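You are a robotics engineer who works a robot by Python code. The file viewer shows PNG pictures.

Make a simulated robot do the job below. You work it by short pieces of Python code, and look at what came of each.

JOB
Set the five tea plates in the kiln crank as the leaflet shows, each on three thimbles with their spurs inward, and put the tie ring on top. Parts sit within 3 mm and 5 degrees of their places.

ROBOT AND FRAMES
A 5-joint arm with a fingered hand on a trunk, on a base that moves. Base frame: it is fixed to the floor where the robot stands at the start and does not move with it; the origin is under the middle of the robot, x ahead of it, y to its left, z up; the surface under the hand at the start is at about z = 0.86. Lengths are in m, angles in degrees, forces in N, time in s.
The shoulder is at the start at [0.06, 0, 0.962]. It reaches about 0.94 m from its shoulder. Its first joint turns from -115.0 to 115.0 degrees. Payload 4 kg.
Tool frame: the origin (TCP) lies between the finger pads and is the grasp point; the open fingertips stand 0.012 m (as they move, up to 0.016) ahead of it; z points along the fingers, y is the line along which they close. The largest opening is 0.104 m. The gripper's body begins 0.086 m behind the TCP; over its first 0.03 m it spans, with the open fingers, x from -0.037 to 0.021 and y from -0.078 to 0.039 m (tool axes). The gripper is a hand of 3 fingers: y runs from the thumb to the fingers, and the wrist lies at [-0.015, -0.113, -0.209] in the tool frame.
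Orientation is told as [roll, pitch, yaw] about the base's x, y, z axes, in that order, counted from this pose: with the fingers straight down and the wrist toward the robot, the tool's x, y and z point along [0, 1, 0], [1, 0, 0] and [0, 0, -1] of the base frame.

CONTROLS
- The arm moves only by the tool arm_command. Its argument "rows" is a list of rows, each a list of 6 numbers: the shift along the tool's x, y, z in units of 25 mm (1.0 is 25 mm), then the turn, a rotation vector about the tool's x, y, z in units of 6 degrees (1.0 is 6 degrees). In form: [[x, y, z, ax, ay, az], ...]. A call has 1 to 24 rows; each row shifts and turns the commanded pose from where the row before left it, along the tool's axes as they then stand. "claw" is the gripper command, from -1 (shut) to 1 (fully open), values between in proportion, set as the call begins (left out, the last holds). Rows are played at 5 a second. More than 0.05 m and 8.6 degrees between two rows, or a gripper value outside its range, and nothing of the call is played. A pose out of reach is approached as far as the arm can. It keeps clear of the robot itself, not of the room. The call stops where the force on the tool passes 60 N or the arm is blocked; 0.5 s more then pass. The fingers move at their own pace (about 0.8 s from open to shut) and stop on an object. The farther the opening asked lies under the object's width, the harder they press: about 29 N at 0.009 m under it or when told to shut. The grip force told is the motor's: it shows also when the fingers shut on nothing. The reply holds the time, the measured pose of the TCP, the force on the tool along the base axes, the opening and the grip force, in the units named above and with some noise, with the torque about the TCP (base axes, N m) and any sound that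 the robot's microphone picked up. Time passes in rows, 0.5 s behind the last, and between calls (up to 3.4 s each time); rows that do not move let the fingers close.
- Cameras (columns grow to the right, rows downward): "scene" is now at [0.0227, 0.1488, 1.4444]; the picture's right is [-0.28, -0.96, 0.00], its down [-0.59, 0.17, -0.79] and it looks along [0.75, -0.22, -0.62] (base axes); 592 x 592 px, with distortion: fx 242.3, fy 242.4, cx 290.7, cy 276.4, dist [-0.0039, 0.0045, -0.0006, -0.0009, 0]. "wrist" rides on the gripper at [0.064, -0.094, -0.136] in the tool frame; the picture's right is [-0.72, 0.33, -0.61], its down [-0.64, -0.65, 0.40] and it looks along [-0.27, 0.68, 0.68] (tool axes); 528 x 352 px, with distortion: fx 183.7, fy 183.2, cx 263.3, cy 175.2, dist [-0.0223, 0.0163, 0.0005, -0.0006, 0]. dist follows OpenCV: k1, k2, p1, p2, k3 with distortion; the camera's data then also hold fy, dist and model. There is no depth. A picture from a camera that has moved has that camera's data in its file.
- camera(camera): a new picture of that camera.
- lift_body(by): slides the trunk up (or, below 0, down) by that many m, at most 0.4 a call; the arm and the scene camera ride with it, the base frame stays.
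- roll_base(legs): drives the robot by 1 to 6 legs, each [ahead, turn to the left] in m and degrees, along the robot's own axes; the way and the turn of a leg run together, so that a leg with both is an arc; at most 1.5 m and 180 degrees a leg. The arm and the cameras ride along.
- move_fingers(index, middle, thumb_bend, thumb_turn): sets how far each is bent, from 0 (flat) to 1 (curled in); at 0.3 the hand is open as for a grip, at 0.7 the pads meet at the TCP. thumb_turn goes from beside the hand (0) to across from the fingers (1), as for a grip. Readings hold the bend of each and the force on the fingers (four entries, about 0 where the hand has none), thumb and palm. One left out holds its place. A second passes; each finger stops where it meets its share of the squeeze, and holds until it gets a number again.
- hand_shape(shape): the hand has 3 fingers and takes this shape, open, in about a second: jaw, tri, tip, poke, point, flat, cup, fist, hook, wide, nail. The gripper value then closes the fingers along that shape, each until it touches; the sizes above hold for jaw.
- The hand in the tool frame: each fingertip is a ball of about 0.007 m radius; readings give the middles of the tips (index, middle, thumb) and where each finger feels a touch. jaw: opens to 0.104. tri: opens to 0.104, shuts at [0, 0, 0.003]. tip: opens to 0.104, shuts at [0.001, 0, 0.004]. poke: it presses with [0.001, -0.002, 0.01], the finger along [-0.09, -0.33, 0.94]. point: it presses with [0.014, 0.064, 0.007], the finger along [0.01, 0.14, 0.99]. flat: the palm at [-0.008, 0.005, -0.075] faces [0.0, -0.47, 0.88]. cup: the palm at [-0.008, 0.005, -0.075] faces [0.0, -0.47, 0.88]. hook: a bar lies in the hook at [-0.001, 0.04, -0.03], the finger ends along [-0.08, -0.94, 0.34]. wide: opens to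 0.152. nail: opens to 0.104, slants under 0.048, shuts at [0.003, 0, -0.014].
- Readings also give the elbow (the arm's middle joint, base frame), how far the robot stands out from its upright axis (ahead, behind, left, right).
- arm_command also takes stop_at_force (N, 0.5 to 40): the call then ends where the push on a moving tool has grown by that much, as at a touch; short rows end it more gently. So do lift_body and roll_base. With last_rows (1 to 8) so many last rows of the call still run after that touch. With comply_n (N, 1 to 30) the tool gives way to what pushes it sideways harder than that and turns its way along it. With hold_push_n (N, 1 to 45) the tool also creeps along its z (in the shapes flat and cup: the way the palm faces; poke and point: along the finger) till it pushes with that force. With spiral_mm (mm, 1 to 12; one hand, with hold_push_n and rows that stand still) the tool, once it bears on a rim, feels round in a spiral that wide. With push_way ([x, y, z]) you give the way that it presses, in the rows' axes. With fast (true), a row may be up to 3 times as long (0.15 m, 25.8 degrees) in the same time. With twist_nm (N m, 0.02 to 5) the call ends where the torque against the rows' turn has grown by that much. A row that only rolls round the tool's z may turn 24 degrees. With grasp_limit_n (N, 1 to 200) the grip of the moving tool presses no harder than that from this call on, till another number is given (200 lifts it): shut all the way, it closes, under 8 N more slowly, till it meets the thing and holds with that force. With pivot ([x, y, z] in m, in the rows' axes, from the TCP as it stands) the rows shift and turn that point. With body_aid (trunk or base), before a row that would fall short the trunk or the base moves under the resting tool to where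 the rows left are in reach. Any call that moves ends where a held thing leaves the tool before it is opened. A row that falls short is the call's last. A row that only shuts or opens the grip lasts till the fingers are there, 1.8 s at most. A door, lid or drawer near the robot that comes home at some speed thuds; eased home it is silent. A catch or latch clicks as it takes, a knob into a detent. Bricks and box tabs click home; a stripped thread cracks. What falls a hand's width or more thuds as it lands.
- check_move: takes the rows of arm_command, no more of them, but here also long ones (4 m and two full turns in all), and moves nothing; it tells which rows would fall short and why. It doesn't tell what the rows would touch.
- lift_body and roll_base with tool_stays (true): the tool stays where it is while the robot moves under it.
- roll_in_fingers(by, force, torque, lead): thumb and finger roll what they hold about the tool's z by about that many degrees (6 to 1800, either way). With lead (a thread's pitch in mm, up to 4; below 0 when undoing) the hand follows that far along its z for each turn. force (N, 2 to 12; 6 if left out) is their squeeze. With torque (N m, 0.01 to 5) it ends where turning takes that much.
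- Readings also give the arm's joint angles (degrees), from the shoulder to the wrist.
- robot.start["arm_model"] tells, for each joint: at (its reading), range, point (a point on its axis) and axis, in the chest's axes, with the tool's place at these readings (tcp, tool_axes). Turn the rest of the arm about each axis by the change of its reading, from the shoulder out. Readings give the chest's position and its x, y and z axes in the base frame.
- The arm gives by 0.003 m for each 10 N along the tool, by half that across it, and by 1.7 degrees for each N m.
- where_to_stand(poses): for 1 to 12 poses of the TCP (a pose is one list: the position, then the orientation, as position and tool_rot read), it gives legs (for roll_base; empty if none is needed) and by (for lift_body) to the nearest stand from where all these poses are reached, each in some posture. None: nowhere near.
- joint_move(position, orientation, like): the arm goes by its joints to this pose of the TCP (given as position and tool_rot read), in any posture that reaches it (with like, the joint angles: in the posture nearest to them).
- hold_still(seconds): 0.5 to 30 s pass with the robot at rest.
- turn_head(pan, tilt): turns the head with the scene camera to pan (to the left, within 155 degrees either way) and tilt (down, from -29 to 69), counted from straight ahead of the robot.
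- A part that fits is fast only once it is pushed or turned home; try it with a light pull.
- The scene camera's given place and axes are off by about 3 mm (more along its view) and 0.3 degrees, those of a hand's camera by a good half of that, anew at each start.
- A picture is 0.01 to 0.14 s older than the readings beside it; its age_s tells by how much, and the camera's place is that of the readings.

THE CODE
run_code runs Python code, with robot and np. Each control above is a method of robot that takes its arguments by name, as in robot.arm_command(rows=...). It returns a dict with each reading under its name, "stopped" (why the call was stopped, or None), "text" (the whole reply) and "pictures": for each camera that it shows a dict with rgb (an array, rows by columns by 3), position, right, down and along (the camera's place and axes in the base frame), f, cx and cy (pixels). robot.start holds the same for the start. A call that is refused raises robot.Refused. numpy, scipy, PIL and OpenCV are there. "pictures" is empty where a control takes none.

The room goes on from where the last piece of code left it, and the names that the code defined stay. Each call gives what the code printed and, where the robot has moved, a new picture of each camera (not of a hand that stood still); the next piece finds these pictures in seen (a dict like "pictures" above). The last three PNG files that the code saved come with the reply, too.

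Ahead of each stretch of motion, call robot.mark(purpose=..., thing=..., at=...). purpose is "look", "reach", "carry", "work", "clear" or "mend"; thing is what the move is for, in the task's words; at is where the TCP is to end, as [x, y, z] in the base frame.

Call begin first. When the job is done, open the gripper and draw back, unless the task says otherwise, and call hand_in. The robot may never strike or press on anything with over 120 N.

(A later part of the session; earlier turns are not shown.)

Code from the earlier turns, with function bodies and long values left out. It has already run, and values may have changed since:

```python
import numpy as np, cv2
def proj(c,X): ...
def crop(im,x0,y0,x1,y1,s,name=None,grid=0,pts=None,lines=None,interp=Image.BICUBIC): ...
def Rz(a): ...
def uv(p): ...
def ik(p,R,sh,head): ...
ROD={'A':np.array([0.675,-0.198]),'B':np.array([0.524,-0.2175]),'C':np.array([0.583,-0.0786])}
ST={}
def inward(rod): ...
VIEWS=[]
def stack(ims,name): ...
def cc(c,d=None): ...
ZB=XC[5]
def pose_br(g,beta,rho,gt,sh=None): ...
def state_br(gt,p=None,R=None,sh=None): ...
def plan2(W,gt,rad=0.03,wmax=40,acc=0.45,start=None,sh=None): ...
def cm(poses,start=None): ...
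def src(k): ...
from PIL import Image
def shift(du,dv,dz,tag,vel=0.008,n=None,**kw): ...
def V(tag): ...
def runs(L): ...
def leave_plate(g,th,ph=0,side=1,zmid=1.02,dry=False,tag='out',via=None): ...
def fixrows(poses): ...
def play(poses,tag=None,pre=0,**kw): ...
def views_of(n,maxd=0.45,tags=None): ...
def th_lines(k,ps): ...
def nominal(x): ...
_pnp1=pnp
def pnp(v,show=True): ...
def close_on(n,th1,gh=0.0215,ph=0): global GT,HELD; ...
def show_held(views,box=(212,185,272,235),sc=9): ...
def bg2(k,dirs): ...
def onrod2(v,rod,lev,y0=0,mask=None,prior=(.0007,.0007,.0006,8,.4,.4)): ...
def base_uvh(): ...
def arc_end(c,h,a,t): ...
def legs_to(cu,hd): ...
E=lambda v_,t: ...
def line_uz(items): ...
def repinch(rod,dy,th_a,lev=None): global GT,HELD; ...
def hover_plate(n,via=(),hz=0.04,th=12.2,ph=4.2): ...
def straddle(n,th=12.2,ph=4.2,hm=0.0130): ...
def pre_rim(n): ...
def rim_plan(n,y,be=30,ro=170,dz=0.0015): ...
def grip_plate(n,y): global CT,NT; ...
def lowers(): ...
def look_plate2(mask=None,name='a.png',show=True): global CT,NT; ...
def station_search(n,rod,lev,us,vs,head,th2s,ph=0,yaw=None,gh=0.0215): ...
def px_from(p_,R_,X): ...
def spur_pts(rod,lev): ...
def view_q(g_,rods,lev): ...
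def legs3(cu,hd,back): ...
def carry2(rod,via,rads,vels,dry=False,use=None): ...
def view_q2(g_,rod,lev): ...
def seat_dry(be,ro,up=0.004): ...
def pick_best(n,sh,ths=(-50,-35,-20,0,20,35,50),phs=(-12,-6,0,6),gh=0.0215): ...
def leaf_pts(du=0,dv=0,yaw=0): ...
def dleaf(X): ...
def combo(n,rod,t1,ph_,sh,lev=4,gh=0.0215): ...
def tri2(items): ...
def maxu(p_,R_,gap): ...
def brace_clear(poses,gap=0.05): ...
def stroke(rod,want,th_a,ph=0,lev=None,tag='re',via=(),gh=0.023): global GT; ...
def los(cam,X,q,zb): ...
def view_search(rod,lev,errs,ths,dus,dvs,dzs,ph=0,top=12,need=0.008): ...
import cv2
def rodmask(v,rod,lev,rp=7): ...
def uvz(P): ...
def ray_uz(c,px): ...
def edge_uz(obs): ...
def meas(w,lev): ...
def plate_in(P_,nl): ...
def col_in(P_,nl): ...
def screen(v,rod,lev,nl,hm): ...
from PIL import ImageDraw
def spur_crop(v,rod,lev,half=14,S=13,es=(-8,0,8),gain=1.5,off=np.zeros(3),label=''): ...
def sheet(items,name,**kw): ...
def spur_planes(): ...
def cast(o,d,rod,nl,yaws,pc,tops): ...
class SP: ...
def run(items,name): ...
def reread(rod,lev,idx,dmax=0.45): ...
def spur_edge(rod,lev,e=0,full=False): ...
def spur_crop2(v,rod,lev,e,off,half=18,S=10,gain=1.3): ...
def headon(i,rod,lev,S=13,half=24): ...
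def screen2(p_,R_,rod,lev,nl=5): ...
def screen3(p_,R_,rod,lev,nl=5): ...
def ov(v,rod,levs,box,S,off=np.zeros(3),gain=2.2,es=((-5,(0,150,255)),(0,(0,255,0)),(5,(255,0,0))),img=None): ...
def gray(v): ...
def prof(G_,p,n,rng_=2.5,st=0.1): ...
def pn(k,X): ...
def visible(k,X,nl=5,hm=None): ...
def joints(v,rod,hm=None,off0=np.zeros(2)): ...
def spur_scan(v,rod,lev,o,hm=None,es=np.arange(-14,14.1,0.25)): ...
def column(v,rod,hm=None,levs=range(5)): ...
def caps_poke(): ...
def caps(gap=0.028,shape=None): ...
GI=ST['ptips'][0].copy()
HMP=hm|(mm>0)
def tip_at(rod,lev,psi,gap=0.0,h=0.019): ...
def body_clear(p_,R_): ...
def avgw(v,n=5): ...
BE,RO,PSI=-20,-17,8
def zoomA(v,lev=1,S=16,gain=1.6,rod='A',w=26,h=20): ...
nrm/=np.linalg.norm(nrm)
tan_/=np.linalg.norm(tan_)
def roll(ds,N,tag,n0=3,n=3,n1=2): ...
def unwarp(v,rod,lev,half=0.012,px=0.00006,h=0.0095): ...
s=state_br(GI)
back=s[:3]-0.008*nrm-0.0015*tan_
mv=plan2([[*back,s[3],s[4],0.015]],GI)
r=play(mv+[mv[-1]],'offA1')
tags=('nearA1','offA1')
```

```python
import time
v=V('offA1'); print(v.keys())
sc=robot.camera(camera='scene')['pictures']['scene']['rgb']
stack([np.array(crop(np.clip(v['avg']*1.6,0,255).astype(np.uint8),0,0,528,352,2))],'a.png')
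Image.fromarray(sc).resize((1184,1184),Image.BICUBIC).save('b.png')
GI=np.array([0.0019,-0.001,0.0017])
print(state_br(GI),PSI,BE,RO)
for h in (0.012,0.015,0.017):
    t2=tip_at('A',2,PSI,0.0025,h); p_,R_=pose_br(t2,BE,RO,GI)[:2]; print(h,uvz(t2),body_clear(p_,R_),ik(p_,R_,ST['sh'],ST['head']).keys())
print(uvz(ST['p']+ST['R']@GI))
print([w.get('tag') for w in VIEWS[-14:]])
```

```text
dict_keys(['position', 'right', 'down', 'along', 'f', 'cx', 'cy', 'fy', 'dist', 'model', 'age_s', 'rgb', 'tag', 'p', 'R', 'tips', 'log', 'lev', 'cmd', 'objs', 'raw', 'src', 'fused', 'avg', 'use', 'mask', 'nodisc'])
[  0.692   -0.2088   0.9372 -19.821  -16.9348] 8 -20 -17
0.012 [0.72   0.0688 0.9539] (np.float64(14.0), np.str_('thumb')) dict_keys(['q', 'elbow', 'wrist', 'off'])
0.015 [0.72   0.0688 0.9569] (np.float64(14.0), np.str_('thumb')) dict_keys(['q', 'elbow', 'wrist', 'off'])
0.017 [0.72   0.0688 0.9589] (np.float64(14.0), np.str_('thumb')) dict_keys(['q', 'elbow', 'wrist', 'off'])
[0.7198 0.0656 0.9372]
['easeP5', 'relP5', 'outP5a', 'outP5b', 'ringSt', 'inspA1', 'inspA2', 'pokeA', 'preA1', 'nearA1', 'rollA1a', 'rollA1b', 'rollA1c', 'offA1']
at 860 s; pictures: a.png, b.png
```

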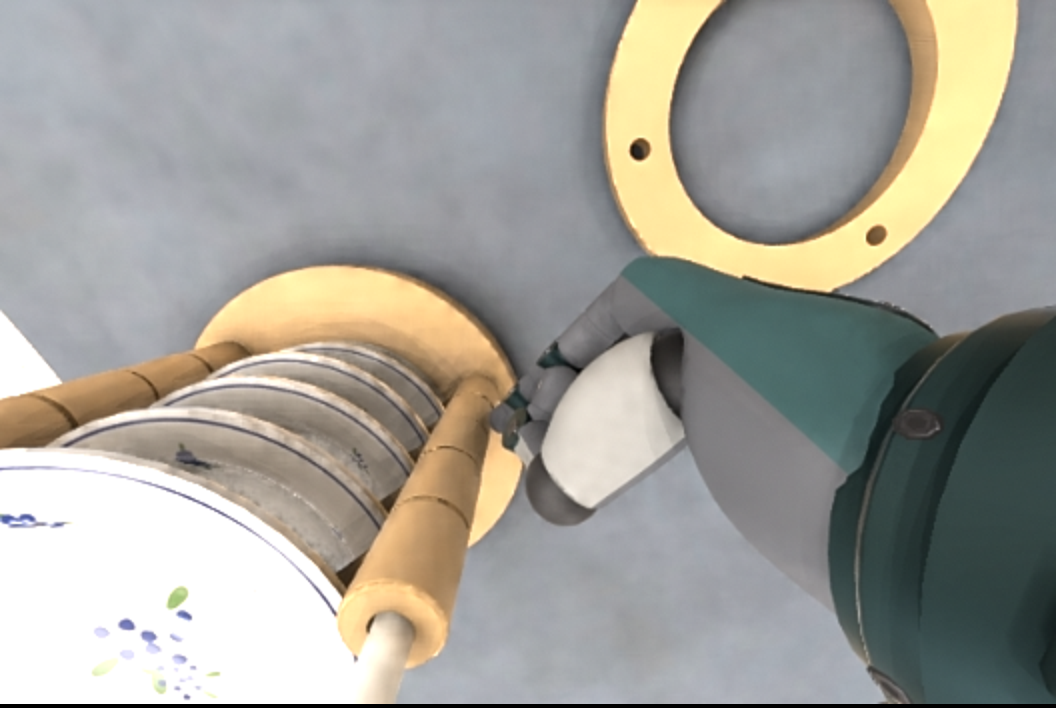

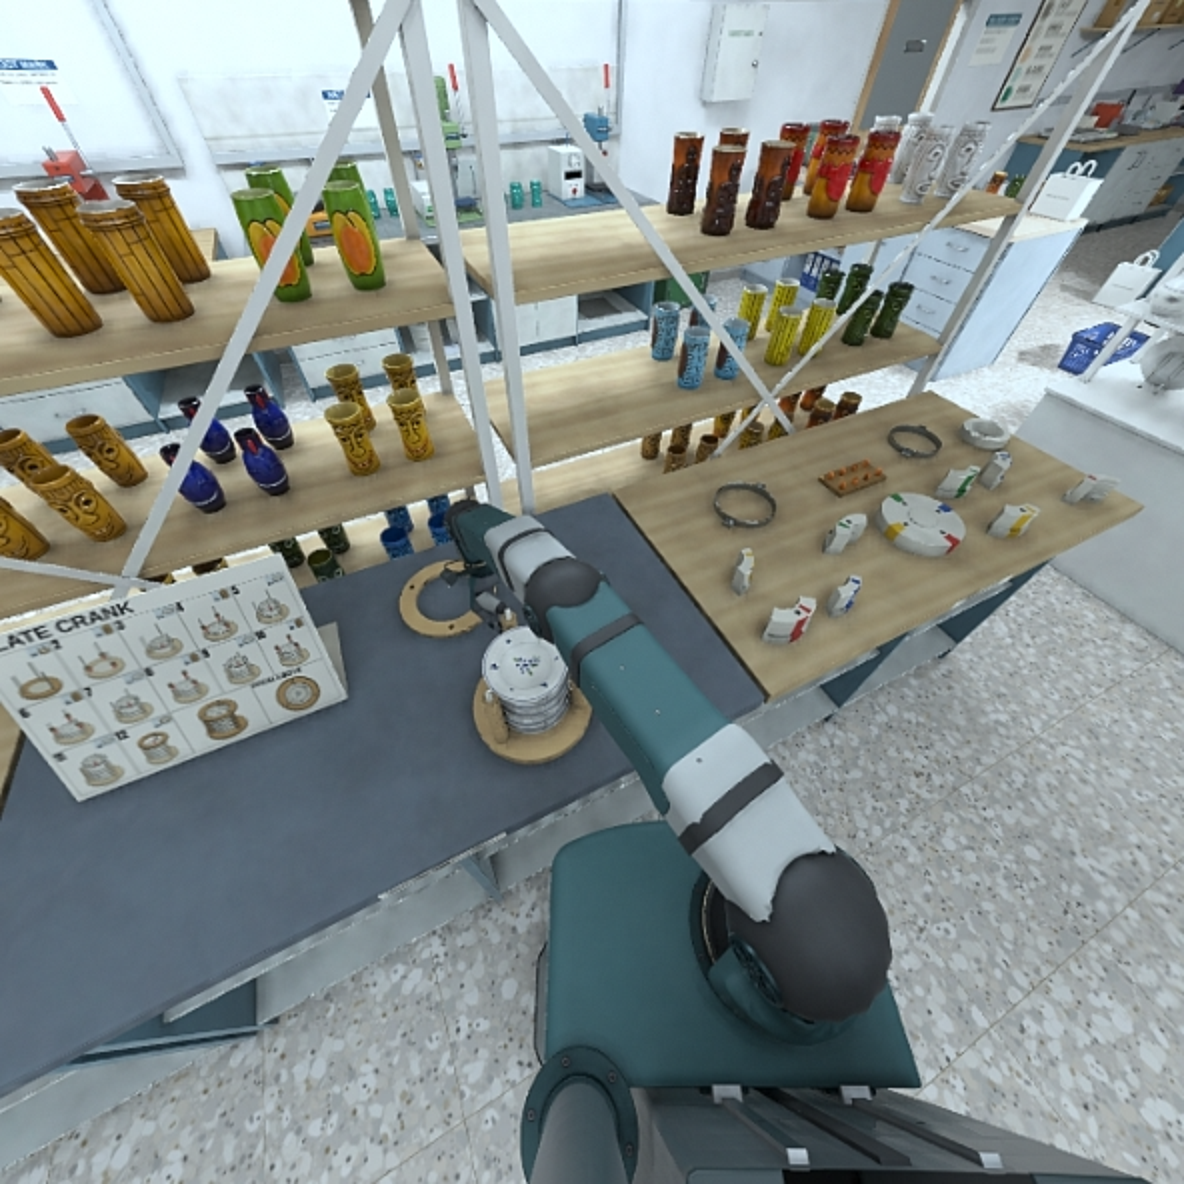

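```python
for t in ['preA1','nearA1','rollA1a','rollA1b','rollA1c','offA1']:
    w=V(t); tp=w['p']+w['R']@np.array(w['tips'])[0] if np.abs(np.array(w['tips'])[0]).max()<0.2 else np.array(w['tips'])[0]
    d=uv(tp[:2]-ROD['A']); print(t,np.array(w['tips'])[0],uvz(tp),'r',np.hypot(*d).round(4),'ang',np.degrees(np.arctan2(d[1],d[0])).round(1),'h',(tp[2]-ZB).round(4), w.get('log'))
print(uv(ROD['A']),ZB)
```

```text
0.0], 'trunk travel left (down, up)': [-0.775, 0.215], 'robot x, y, heading': [0.1172, -0.0329, -47.2], 'stands out': [0.68, 0.286, 0.43, 0.326], 'chest position': [0.1158, -0.0353, 1.261], 'chest axes': [[0.677, -0.736, -0.0002], [0.736, 0.677, -0.0004], [0.0004, 0.0001, 1.0]], 'head pan, tilt': [0.0, 48.1], 'stops so far': 1}
rollA1a [0.0019 0.0021 0.004 ] [0.7157 0.0677 0.9339] r 0.0176 ang 6.3 h 0.052 {'stopped': None, 'text': "t: 855.8\nposition: [0.6912, -0.2075, 0.9377]\ntool_rot: [9.9, 55.7, 10.3]\nwrist_force: [7.3, 0.2, 0.6]\nmean force: [7.33, 0.77, 0.5]\nft_torque: [0.01, -0.04, -0.01]\nfinger_gap: 0.0\ngrip_force: 0.1\nshape: poke\nbend: [0.7, 0.93, 1.0, 1.0]\nfinger forces: [6.8, 0.1, 0.0, 0.0, 0.1, 0.1]\nfingertips: [[0.0019, 0.0021, 0.004], [-0.0091, -0.0036, -0.0466], [0.0061, -0.0033, -0.0409]]\ntouch: [[0.0039, 0.0023, 0.0106], -, -]\njoint angles: [-33.6, 78.2, 0.0, 42.2, 0.0, 79.4, -16.8]\nelbow: [0.4876, -0.1631, 1.2948]\njoints allow a turn about the tool's z of: [0.0, 0.0]\ntrunk travel left (down, up): [-0.775, 0.215]\nrobot x, y, heading: [0.1172, -0.0329, -47.2]\nstands out: [0.677, 0.286, 0.427, 0.326]\nchest position: [0.1167, -0.036, 1.2626]\nchest axes: [[0.6771, -0.7359, -0.0005], [0.7359, 0.6771, -0.0008], [0.0009, 0.0002, 1.0]]\nhead pan, tilt: [0.0, 48.1]\nstops so far: 1", 't': 855.8, 'position': [0.6912, -0.2075, 0.9377], 'tool_rot':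 [9.9, 55.7, 10.3], 'wrist_force': [7.3, 0.2, 0.6], 'mean force': [7.33, 0.77, 0.5], 'ft_torque': [0.01, -0.04, -0.01], 'finger_gap': 0.0, 'grip_force': 0.1, 'shape': 'poke', 'bend': [0.7, 0.93, 1.0, 1.0], 'finger forces': [6.8, 0.1, 0.0, 0.0, 0.1, 0.1], 'fingertips': [[0.0019, 0.0021, 0.004], [-0.0091, -0.0036, -0.0466], [0.0061, -0.0033, -0.0409]], 'touch': [[0.0039, 0.0023, 0.0106], None, None], 'joint angles': [-33.6, 78.2, 0.0, 42.2, 0.0, 79.4, -16.8], 'elbow': [0.4876, -0.1631, 1.2948], "joints allow a turn about the tool's z of": [0.0, 0.0], 'trunk travel left (down, up)': [-0.775, 0.215], 'robot x, y, heading': [0.1172, -0.0329, -47.2], 'stands out': [0.677, 0.286, 0.427, 0.326], 'chest position': [0.1167, -0.036, 1.2626], 'chest axes': [[0.6771, -0.7359, -0.0005], [0.7359, 0.6771, -0.0008], [0.0009, 0.0002, 1.0]], 'head pan, tilt': [0.0, 48.1], 'stops so far': 1}
rollA1b [0.0017 0.0011 0.0027] [0.7153 0.0654 0.9349] r 0.0171 ang -1.4 h 0.0529 {'stopped': None, 'text': "t: 857.4\nposition: [0.6894, -0.2092, 0.9371]\ntool_rot: [10.0, 55.6, 10.1]\nwrist_force: [9.1, -0.6, -0.9]\nmean force: [7.63, 0.15, -0.85]\nft_torque: [-0.01, -0.08, -0.07]\nfinger_gap: 0.0\ngrip_force: 0.0\nshape: poke\nbend: [0.71, 0.93, 1.0, 1.0]\nfinger forces: [9.0, 0.0, 0.0, 0.0, 0.0, 0.1]\nfingertips: [[0.0017, 0.0011, 0.0027], [-0.0091, -0.0036, -0.0466], [0.0061, -0.0033, -0.0409]]\ntouch: [[0.0041, 0.0012, 0.0089], -, -]\njoint angles: [-33.4, 77.8, 0.0, 43.1, 0.0, 78.8, -16.9]\nelbow: [0.4854, -0.16, 1.297]\njoints allow a turn about the tool's z of: [0.0, 0.0]\ntrunk travel left (down, up): [-0.775, 0.215]\nrobot x, y, heading: [0.1173, -0.0329, -47.2]\nstands out: [0.676, 0.286, 0.425, 0.326]\nchest position: [0.1171, -0.0362, 1.2627]\nchest axes: [[0.677, -0.736, -0.0008], [0.736,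 0.677, -0.0009], [0.0012, 0.0, 1.0]]\nhead pan, tilt: [0.0, 48.1]\nstops so far: 1", 't': 857.4, 'position': [0.6894, -0.2092, 0.9371], 'tool_rot': [10.0, 55.6, 10.1], 'wrist_force': [9.1, -0.6, -0.9], 'mean force': [7.63, 0.15, -0.85], 'ft_torque': [-0.01, -0.08, -0.07], 'finger_gap': 0.0, 'grip_force': 0.0, 'shape': 'poke', 'bend': [0.71, 0.93, 1.0, 1.0], 'finger forces': [9.0, 0.0, 0.0, 0.0, 0.0, 0.1], 'fingertips': [[0.0017, 0.0011, 0.0027], [-0.0091, -0.0036, -0.0466], [0.0061, -0.0033, -0.0409]], 'touch': [[0.0041, 0.0012, 0.0089], None, None], 'joint angles': [-33.4, 77.8, 0.0, 43.1, 0.0, 78.8, -16.9], 'elbow': [0.4854, -0.16, 1.297], "joints allow a turn about the tool's z of": [0.0, 0.0], 'trunk travel left (down, up)': [-0.775, 0.215], 'robot x, y, heading': [0.1173, -0.0329, -47.2], 'stands out': [0.676, 0.286, 0.425, 0.326], 'chest position': [0.1171, -0.0362, 1.2627], 'chest axes': [[0.677, -0.736, -0.0008], [0.736, 0.677, -0.0009], [0.0012, 0.0, 1.0]], 'head pan, tilt': [0.0, 48.1], 'stops so far': 1}
rollA1c [0.0017 0.0011 0.0027] [0.7157 0.0654 0.9357] r 0.0175 ang -1.2 h 0.0537 {'stopped': None, 'text': "t: 858.5\nposition: [0.6898, -0.2093, 0.9379]\ntool_rot: [10.0, 55.6, 10.3]\nwrist_force: [8.5, -1.1, -2.0]\nmean force: [8.13, -0.82, -0.52]\nft_torque: [-0.02, -0.07, -0.02]\nfinger_gap: 0.0\ngrip_force: 0.0\nshape: poke\nbend: [0.71, 0.93, 1.0, 1.0]\nfinger forces: [8.8, 0.0, 0.0, 0.0, 0.1, 0.0]\nfingertips: [[0.0017, 0.0011, 0.0027], [-0.0091, -0.0036, -0.0466], [0.0061, -0.0033, -0.0409]]\ntouch: [[0.0037, 0.002, 0.009], -, -]\njoint angles: [-33.3, 77.7, 0.0, 43.3, 0.0, 78.8, -17.0]\nelbow: [0.4844, -0.1648, 1.2946]\njoints allow a turn about the tool's z of: [0.0, 0.0]\ntrunk travel left (down, up): [-0.775, 0.215]\nrobot x, y, heading: [0.1172,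 -0.0329, -47.2]\nstands out: [0.677, 0.286, 0.424, 0.326]\nchest position: [0.1171, -0.0362, 1.2626]\nchest axes: [[0.677, -0.736, -0.0008], [0.736, 0.677, -0.0009], [0.0013, 0.0, 1.0]]\nhead pan, tilt: [0.0, 48.1]\nstops so far: 1", 't': 858.5, 'position': [0.6898, -0.2093, 0.9379], 'tool_rot': [10.0, 55.6, 10.3], 'wrist_force': [8.5, -1.1, -2.0], 'mean force': [8.13, -0.82, -0.52], 'ft_torque': [-0.02, -0.07, -0.02], 'finger_gap': 0.0, 'grip_force': 0.0, 'shape': 'poke', 'bend': [0.71, 0.93, 1.0, 1.0], 'finger forces': [8.8, 0.0, 0.0, 0.0, 0.1, 0.0], 'fingertips': [[0.0017, 0.0011, 0.0027], [-0.0091, -0.0036, -0.0466], [0.0061, -0.0033, -0.0409]], 'touch': [[0.0037, 0.002, 0.009], None, None], 'joint angles': [-33.3, 77.7, 0.0, 43.3, 0.0, 78.8, -17.0], 'elbow': [0.4844, -0.1648, 1.2946], "joints allow a turn about the tool's z of": [0.0, 0.0], 'trunk travel left (down, up)': [-0.775, 0.215], 'robot x, y, heading': [0.1172, -0.0329, -47.2], 'stands out': [0.677, 0.286, 0.424, 0.326], 'chest position': [0.1171, -0.0362, 1.2626], 'chest axes': [[0.677, -0.736, -0.0008], [0.736, 0.677, -0.0009], [0.0013, 0.0, 1.0]], 'head pan, tilt': [0.0, 48.1], 'stops so far': 1}
offA1 [ 0.0019 -0.001   0.0017] [0.7204 0.0655 0.9379] r 0.0222 ang -0.9 h 0.0559 {'stopped': None, 'text': "t: 860.1\nposition: [0.6945, -0.211, 0.9378]\ntool_rot: [10.1, 55.6, 10.2]\nwrist_force: [0.1, 0.9, 0.4]\nft_torque: [-0.02, 0.0, 0.02]\nfinger_gap: 0.0\ngrip_force: 0.1\nshape: poke\nbend: [0.71, 0.93, 1.0, 1.0]\nfinger forces: [0.1, 0.0, 0.0, 0.0, 0.0, 0.0]\nfingertips: [[0.0019, -0.001, 0.0017], [-0.0091, -0.0036, -0.0466], [0.0061, -0.0033, -0.0409]]\njoint angles: [-33.4, 79.7, 0.0, 39.3, 0.0, 80.8, -16.9]\nelbow: [0.4859, -0.1616, 1.2849]\njoints allow a turn about the tool's z of: [0.0, 0.0]\ntrunk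 travel left (down, up): [-0.775, 0.215]\nrobot x, y, heading: [0.1172, -0.0329, -47.2]\nstands out: [0.681, 0.286, 0.427, 0.326]\nchest position: [0.1157, -0.0365, 1.2603]\nchest axes: [[0.677, -0.736, -0.0001], [0.736, 0.677, -0.0002], [0.0002, 0.0001, 1.0]]\nhead pan, tilt: [0.0, 48.1]\nstops so far: 1", 't': 860.1, 'position': [0.6945, -0.211, 0.9378], 'tool_rot': [10.1, 55.6, 10.2], 'wrist_force': [0.1, 0.9, 0.4], 'ft_torque': [-0.02, 0.0, 0.02], 'finger_gap': 0.0, 'grip_force': 0.1, 'shape': 'poke', 'bend': [0.71, 0.93, 1.0, 1.0], 'finger forces': [0.1, 0.0, 0.0, 0.0, 0.0, 0.0], 'fingertips': [[0.0019, -0.001, 0.0017], [-0.0091, -0.0036, -0.0466], [0.0061, -0.0033, -0.0409]], 'joint angles': [-33.4, 79.7, 0.0, 39.3, 0.0, 80.8, -16.9], 'elbow': [0.4859, -0.1616, 1.2849], "joints allow a turn about the tool's z of": [0.0, 0.0], 'trunk travel left (down, up)': [-0.775, 0.215], 'robot x, y, heading': [0.1172, -0.0329, -47.2], 'stands out': [0.681, 0.286, 0.427, 0.326], 'chest position': [0.1157, -0.0365, 1.2603], 'chest axes': [[0.677, -0.736, -0.0001], [0.736, 0.677, -0.0002], [0.0002, 0.0001, 1.0]], 'head pan, tilt': [0.0, 48.1], 'stops so far': 1}
[0.6982 0.0658] 0.8819369039643873
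at 860 s; pictures: none, as the robot has not moved
```

```python
tip=tip_at('A',2,-4,0.0025,0.019); print(uvz(tip))
P=plan2([[*tip,BE,RO,0.05]],GI); print(len(P),[body_clear(*p) for p in P[::2]]); cm(P)
robot.mark(purpose='reach',thing='third thimble on the far rod',at=[float(x) for x in P[-1][0]])
r=play(P,'nearA2',stop_at_force=5)
v=avgw(ST['c']); 
stack([np.array(crop(np.clip(v['avg']*1.6,0,255).astype(np.uint8),0,0,528,352,2))],'a.png')
Image.fromarray(np.vstack([np.hstack([unwarp(v,'A',l) for l in ls]) for ls in ((0,1,2),(2,3,4))])).save('b.png')
```

```text
[0.7202 0.0642 0.9609]
3 [(np.float64(12.3), np.str_('thumb')), (np.float64(12.3), np.str_('thumb'))]
every row is in reach
fingertips at the last pose, as now bent (base frame): [[0.692, -0.21, 0.961], [0.731, -0.222, 0.989], [0.726, -0.207, 0.987]]
t 861.7 F [-0.5, -0.3, 0.0] gap 0.0 0.0  {'stops so far': 1}
  err mm [0.5 0.8 0.2] deg [0.04 0.17 0.23]
at 862 s; pictures: scene, wrist, a.png, b.png
```

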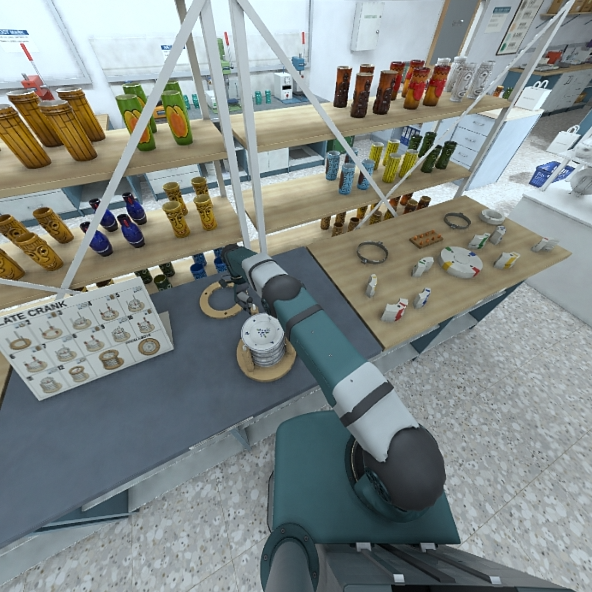

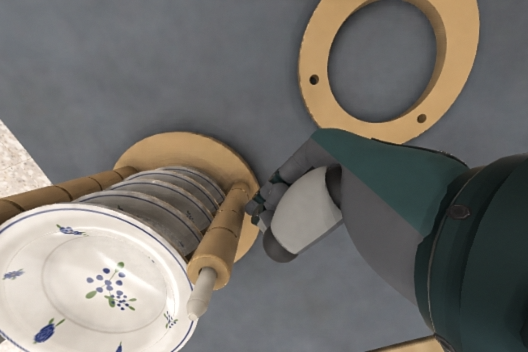

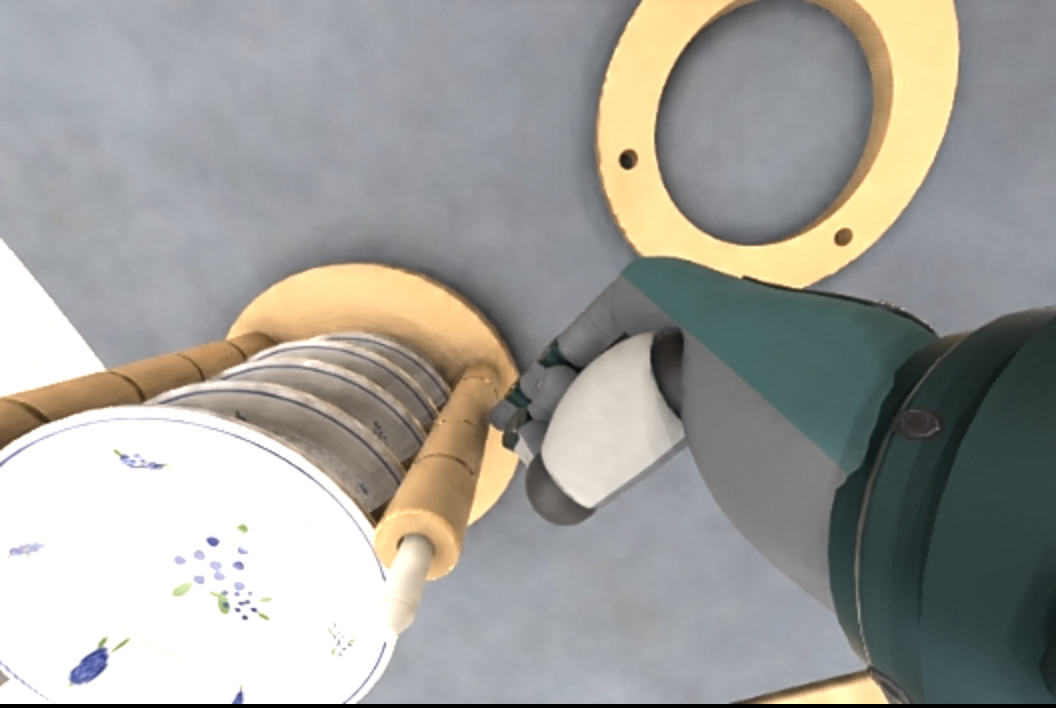

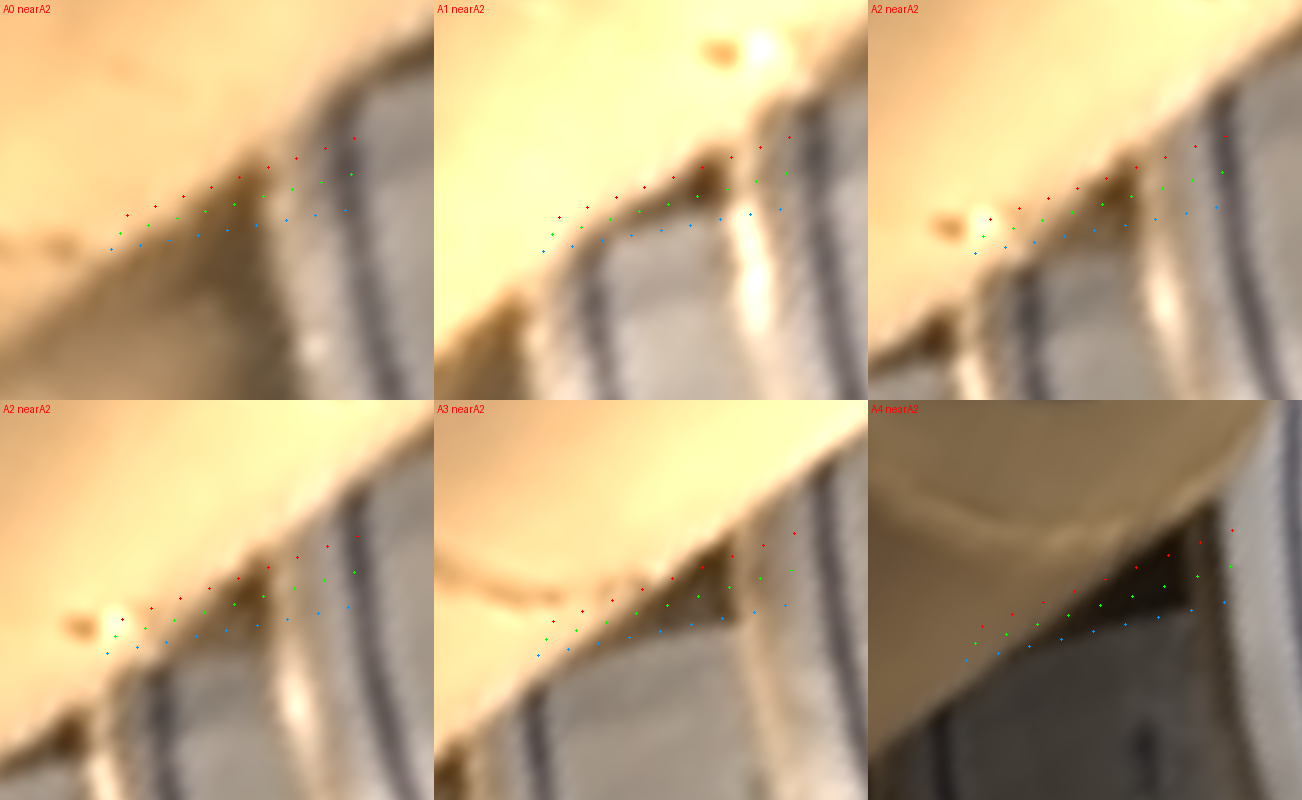

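```python
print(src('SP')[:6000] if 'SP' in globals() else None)
v0=V('offA1'); v=V('nearA2'); print(v.get('src'),v0.get('src'),v.get('use'))
Image.fromarray(np.vstack([np.hstack([unwarp(w,'A',l) for l in (1,2,3,4)]) for w in (v0,v)])).save('b.png')
```

```text
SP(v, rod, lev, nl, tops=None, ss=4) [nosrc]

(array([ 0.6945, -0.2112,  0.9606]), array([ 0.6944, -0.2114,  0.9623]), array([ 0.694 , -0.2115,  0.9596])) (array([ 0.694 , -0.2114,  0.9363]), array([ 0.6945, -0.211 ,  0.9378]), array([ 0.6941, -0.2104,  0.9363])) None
at 862 s; pictures: b.png
```

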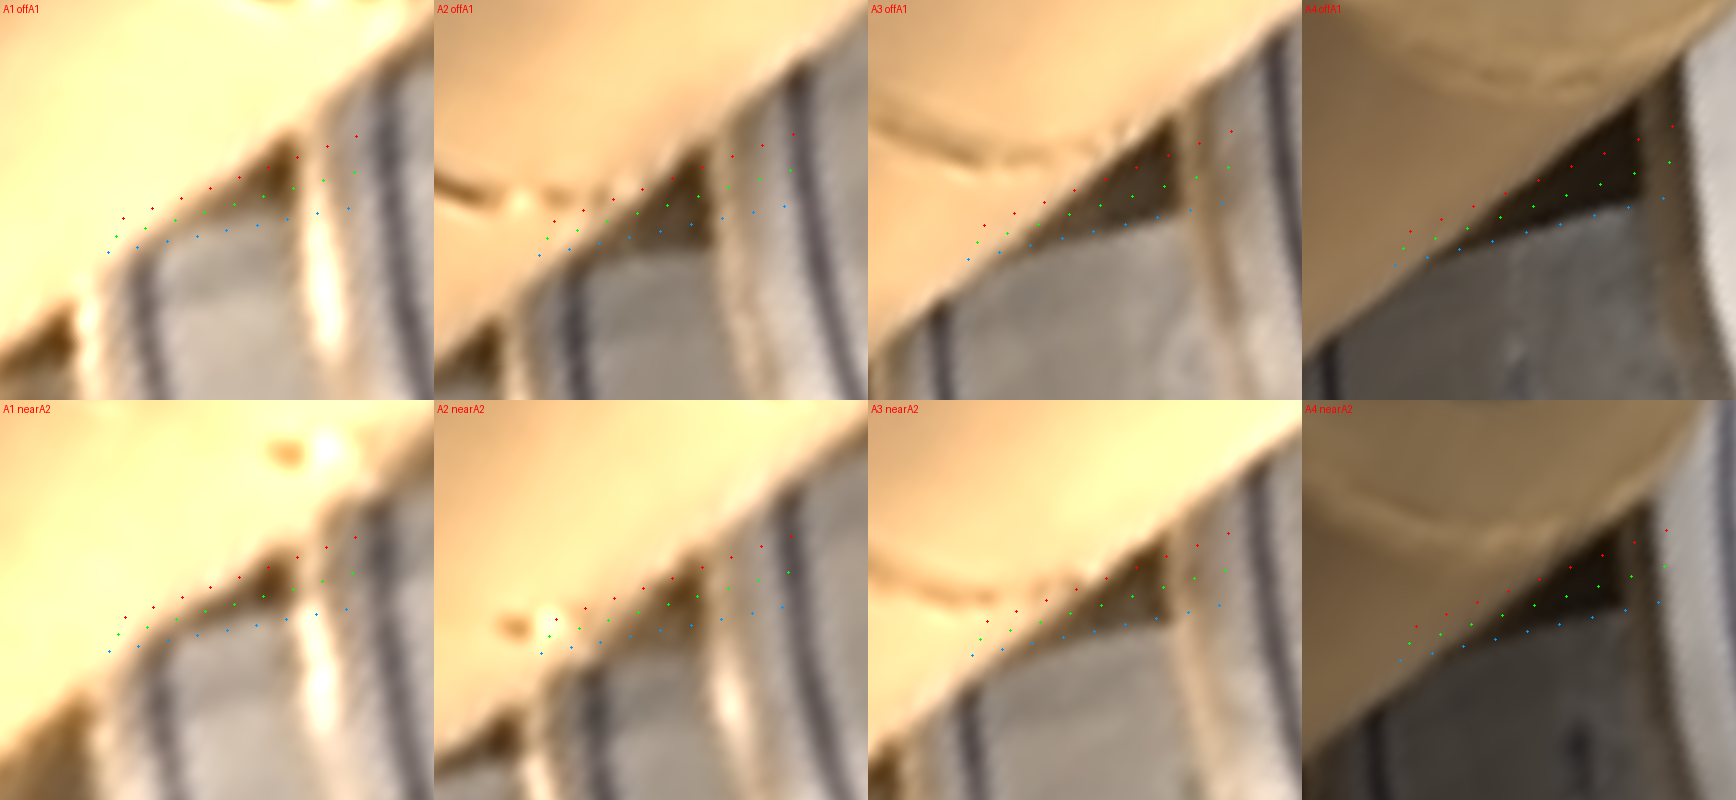

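```python
tip=ST['p']+ST['R']@GI; d=ROD['A']-tip[:2]; nrm=np.r_[d/np.linalg.norm(d),0]; tan_=np.cross([0,0,1],-nrm); print(uv(nrm[:2]),uv(tan_[:2]))
robot.mark(purpose='work',thing='third thimble on the far rod: turn its spur inward',at=[float(x) for x in ST['p']+nrm*0.004+tan_*0.0018])
r=roll(0.0016,7,'rollA2a',n0=4,n=3,n1=2)
w=avgw(ST['c'])
Image.fromarray(np.vstack([np.hstack([unwarp(x,'A',l) for l in (1,2,3,4)]) for x in (V('nearA2'),w)])).save('b.png')
```

```text
[-0.9995  0.0331] [0.0331 0.9995]
None F n/t/z [-5.9 -0.8  0.9] tip moved n/t/z mm [ 5.4  1.4 -1.8] [0.0016, 0.0004, 0.0024] [5.4, 0.0, 0.0, 0.1, 0.0, 0.1] [[0.0035, 0.0004, 0.0089], None, None] [0.7, 0.93, 1.0, 1.0]
at 864 s; pictures: scene, wrist, b.png
```

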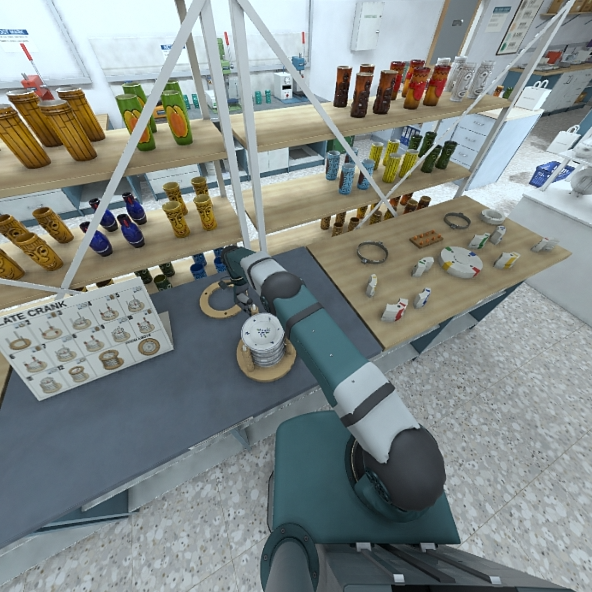

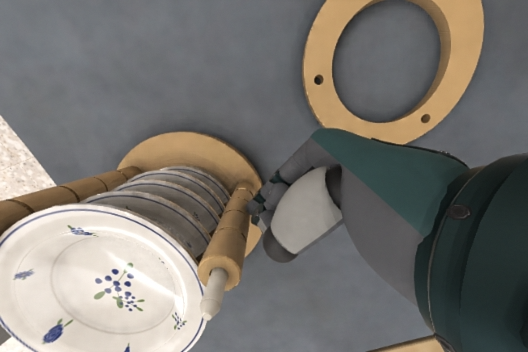

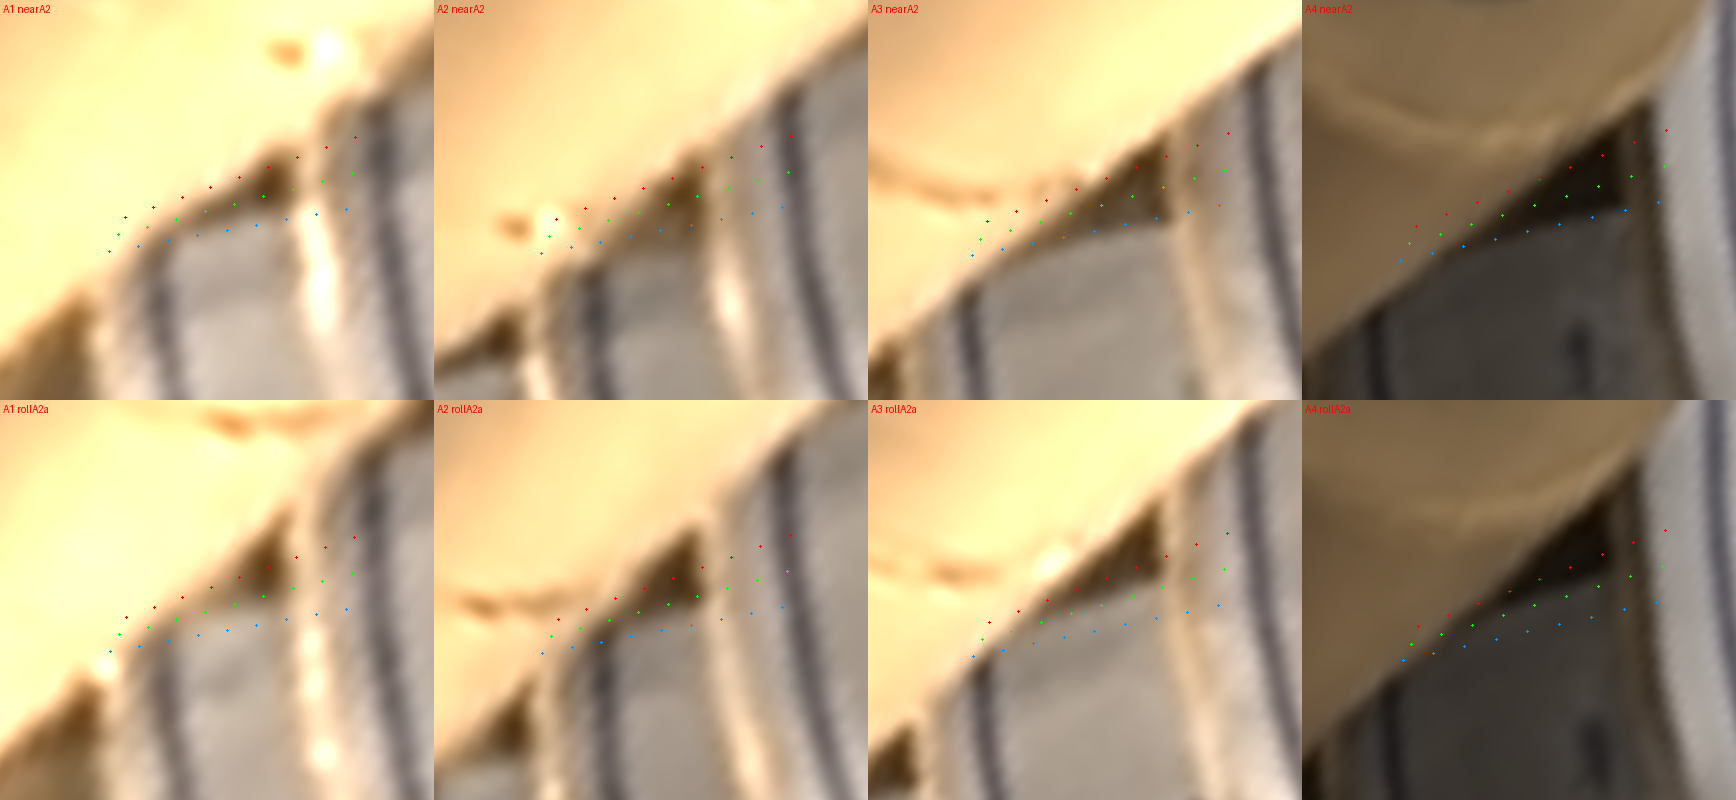

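```python
import inspect
print([m for m in dir(SP) if not m.startswith('__')])
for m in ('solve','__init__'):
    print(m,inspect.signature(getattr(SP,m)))
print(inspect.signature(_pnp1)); 
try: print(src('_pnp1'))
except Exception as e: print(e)
v0=V('offA1'); print(v0['use'],v0['nodisc'],v0['fused'] if not isinstance(v0['fused'],dict) else v0['fused'].keys(), v0['mask'].mean(), HMP.mean())
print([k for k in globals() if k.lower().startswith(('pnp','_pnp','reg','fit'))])
```

```text
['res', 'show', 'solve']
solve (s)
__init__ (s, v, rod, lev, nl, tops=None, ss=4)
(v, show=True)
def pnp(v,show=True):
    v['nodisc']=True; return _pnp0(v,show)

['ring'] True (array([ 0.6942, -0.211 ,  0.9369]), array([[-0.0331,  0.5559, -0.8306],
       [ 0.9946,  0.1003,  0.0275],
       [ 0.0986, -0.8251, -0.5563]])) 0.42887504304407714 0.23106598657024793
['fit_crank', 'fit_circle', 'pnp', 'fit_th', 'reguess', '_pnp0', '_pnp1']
at 864 s; pictures: none, as the robot has not moved
```

```python
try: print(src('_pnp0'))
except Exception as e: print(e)
def meas(w,rod,levs,reg=True,mask=None):
    if 'avg' in w: w['rgb']=w['avg']
    if reg:
        w['use']=['ring']; w['mask']=HMP.copy() if mask is None else mask; pnp(w)
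    out={}
    for l in levs:
        try:
            s=SP(w,rod,l,5); out[l]=s.solve(); print(w['tag'],rod,l,out[l])
        except Exception as e: print(l,'ERR',repr(e))
    return out
o0=meas(V('offA1'),'A',(1,2,3,4),reg=False)
o1=meas(V('nearA2'),'A',(1,2,3,4)); o2=meas(V('rollA2a'),'A',(1,2,3,4))
Image.fromarray(np.vstack([np.hstack([unwarp(x,'A',l) for l in (1,2,3,4)]) for x in (V('offA1'),V('nearA2'),V('rollA2a'))])).save('b.png')
```

```text
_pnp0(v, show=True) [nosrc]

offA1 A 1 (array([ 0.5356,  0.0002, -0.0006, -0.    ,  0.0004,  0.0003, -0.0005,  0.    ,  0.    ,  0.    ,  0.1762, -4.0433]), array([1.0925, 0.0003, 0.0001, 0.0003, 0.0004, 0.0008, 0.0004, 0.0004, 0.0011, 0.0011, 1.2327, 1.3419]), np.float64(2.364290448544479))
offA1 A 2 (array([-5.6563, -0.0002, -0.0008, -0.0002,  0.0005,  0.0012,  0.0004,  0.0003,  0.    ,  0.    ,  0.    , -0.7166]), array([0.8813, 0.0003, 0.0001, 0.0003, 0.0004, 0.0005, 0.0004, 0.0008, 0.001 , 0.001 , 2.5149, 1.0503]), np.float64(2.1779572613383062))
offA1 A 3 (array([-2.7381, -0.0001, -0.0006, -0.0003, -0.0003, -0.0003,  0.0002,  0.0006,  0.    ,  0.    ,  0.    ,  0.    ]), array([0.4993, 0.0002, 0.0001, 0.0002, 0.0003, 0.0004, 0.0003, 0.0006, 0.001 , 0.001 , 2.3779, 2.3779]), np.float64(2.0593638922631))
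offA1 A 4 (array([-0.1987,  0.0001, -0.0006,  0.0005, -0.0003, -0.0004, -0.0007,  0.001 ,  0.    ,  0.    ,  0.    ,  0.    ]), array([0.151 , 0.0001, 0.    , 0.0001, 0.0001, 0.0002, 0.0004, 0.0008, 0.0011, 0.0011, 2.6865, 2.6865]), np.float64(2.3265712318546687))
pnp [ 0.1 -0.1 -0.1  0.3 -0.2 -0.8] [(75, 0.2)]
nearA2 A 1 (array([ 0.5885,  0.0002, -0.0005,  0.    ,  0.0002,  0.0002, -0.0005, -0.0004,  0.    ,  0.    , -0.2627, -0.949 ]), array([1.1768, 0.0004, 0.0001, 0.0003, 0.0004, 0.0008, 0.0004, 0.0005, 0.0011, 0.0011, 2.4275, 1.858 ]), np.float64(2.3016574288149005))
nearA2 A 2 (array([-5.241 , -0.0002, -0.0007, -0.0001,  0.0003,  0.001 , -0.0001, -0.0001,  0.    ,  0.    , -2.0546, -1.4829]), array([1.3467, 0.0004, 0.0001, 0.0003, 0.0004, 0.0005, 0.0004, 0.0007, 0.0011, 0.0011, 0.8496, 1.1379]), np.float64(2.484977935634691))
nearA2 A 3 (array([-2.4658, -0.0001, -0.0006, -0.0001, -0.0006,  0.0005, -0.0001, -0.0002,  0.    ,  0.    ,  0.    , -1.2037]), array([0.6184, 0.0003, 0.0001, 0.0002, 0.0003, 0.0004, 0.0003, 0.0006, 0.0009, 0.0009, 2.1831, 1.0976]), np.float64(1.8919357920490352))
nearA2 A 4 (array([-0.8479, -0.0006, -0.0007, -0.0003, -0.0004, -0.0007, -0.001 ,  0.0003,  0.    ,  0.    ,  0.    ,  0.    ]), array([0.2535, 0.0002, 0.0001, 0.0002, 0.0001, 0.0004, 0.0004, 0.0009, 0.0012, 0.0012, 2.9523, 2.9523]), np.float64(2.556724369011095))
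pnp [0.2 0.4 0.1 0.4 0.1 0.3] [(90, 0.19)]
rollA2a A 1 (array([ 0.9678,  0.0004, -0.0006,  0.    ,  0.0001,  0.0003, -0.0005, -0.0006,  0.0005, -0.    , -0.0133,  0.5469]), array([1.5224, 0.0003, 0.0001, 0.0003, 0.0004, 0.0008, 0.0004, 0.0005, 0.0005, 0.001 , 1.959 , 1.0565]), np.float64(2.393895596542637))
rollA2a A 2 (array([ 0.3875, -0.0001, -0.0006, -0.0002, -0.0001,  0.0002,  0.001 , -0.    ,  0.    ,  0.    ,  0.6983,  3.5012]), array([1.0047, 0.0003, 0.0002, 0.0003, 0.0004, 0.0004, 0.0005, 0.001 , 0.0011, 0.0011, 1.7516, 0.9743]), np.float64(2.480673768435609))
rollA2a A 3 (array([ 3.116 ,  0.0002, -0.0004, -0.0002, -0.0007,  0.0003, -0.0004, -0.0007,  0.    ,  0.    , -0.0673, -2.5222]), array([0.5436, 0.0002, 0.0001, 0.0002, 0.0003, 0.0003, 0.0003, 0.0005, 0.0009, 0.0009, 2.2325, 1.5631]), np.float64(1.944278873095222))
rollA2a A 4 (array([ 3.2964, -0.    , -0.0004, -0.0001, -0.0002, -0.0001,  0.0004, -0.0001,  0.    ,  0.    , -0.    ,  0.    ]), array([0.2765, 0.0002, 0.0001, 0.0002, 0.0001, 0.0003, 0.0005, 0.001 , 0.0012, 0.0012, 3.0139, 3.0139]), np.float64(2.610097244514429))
at 864 s; pictures: b.png
```

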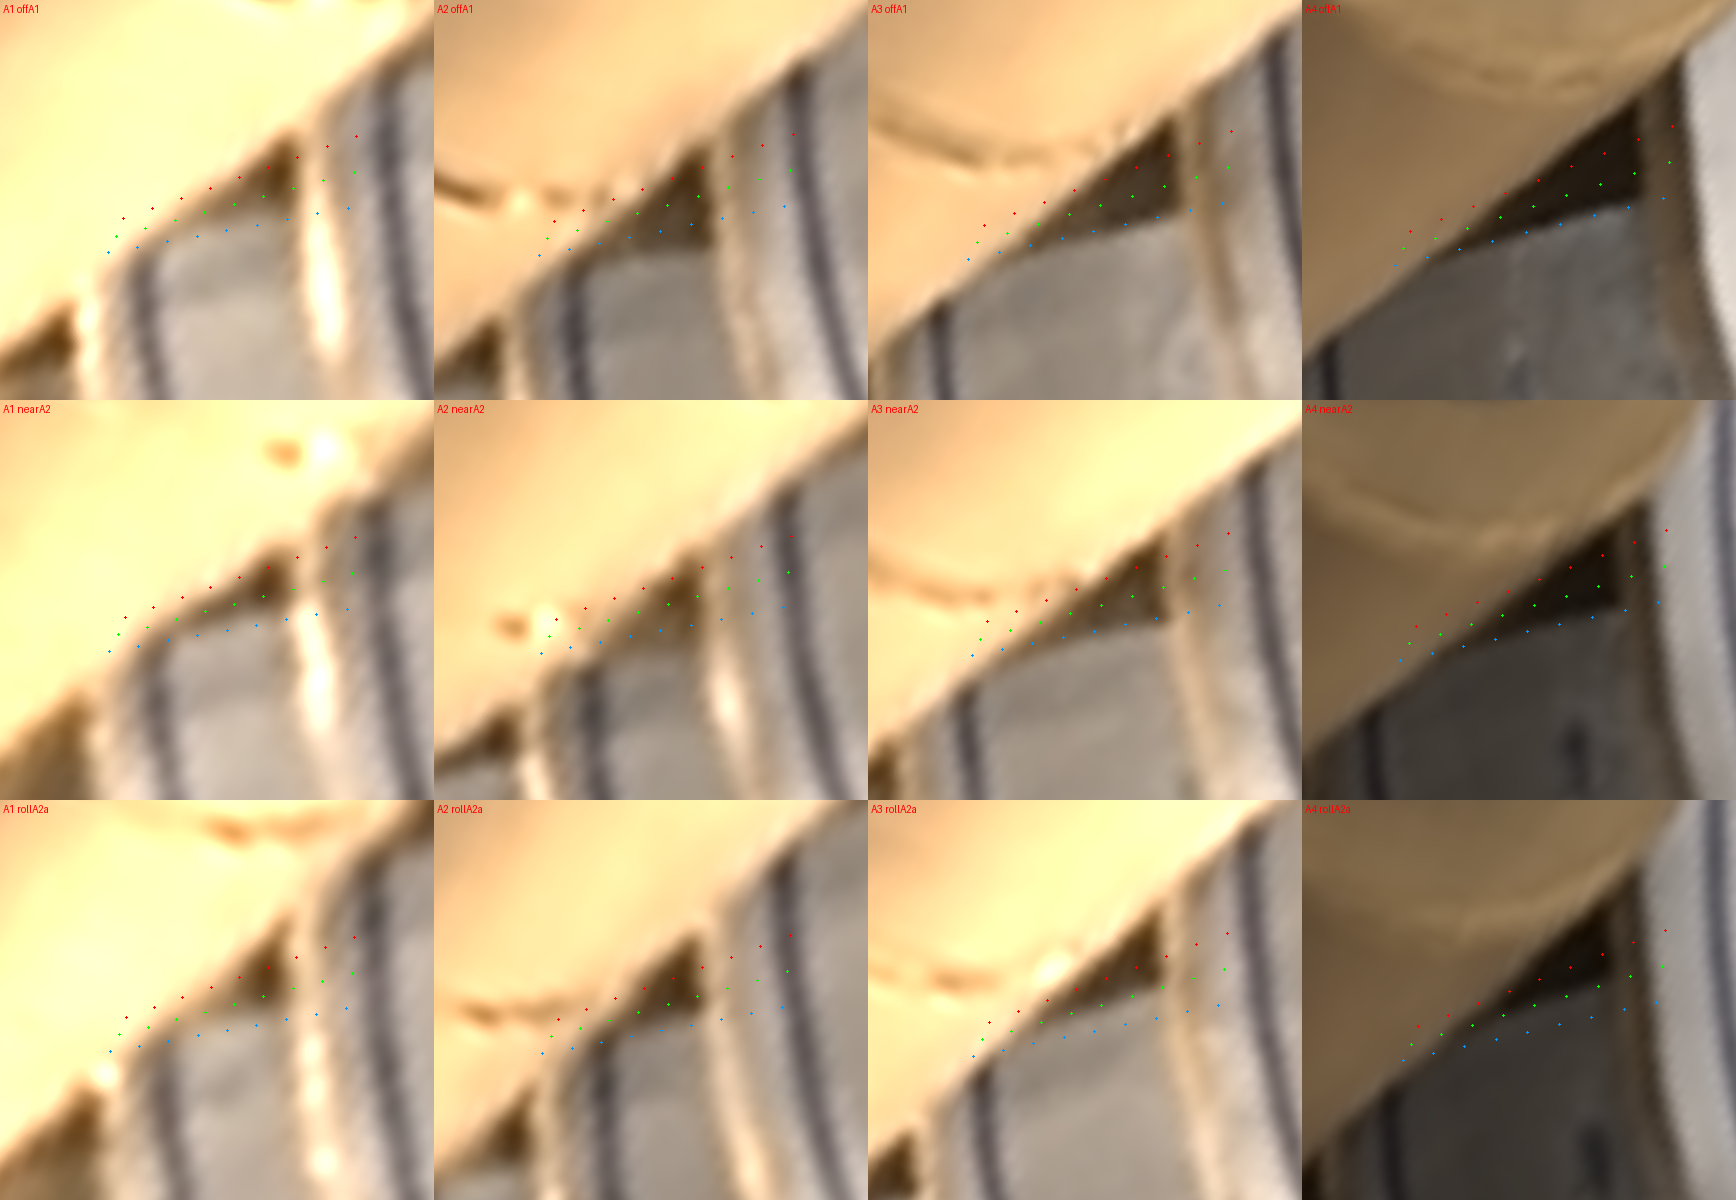

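```python
r=roll(-0.0008,7,'rollA2b',n0=0,n=2,n1=2)
w=avgw(ST['c']); o3=meas(w,'A',(1,2,3,4))
Image.fromarray(np.vstack([np.hstack([unwarp(x,'A',l) for l in (1,2,3,4)]) for x in (V('rollA2a'),w)])).save('b.png')
```

```text
None F n/t/z [-6.3  1.2 -0.1] tip moved n/t/z mm [ 5.2  1.3 -1.5] [0.0016, 0.0004, 0.0024] [8.3, 0.0, 0.0, 0.0, 0.0, 0.0] [[0.0046, 0.0025, 0.01], None, None] [0.71, 0.93, 1.0, 1.0]
pnp [-0.1  0.4  0.   0.6  0.1  0.1] [(91, 0.19)]
rollA2b A 1 (array([ 0.9335,  0.0004, -0.0006, -0.0001,  0.0002,  0.0006, -0.0003,  0.0001,  0.0008, -0.0003,  0.4482,  0.9996]), array([1.5331, 0.0003, 0.0002, 0.0004, 0.0004, 0.0008, 0.0004, 0.0006, 0.0006, 0.001 , 2.2467, 1.2185]), np.float64(2.4924969229437632))
rollA2b A 2 (array([-0.0888,  0.0001, -0.0005, -0.0001, -0.    , -0.0003,  0.0007,  0.0004,  0.    ,  0.    , -1.5142,  3.9765]), array([1.0513, 0.0003, 0.0002, 0.0003, 0.0004, 0.0004, 0.0004, 0.0007, 0.0012, 0.0012, 1.214 , 0.9612]), np.float64(2.5236528379511287))
rollA2b A 3 (array([ 3.3189, -0.0001, -0.0004, -0.0003, -0.0009,  0.0002, -0.0006, -0.0004,  0.    ,  0.    , -0.0219, -2.7591]), array([0.5401, 0.0002, 0.0001, 0.0002, 0.0003, 0.0004, 0.0003, 0.0005, 0.0009, 0.0009, 2.2405, 1.5581]), np.float64(1.956185501363409))
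rollA2b A 4 (array([ 3.3416,  0.    , -0.0004, -0.0002, -0.    ,  0.0001,  0.0008, -0.0002,  0.    ,  0.    ,  0.    ,  0.    ]), array([0.2728, 0.0001, 0.0001, 0.0002, 0.0001, 0.0003, 0.0003, 0.0005, 0.0012, 0.0012, 2.9601, 2.9601]), np.float64(2.5635080665913907))
at 865 s; pictures: scene, wrist, b.png
```

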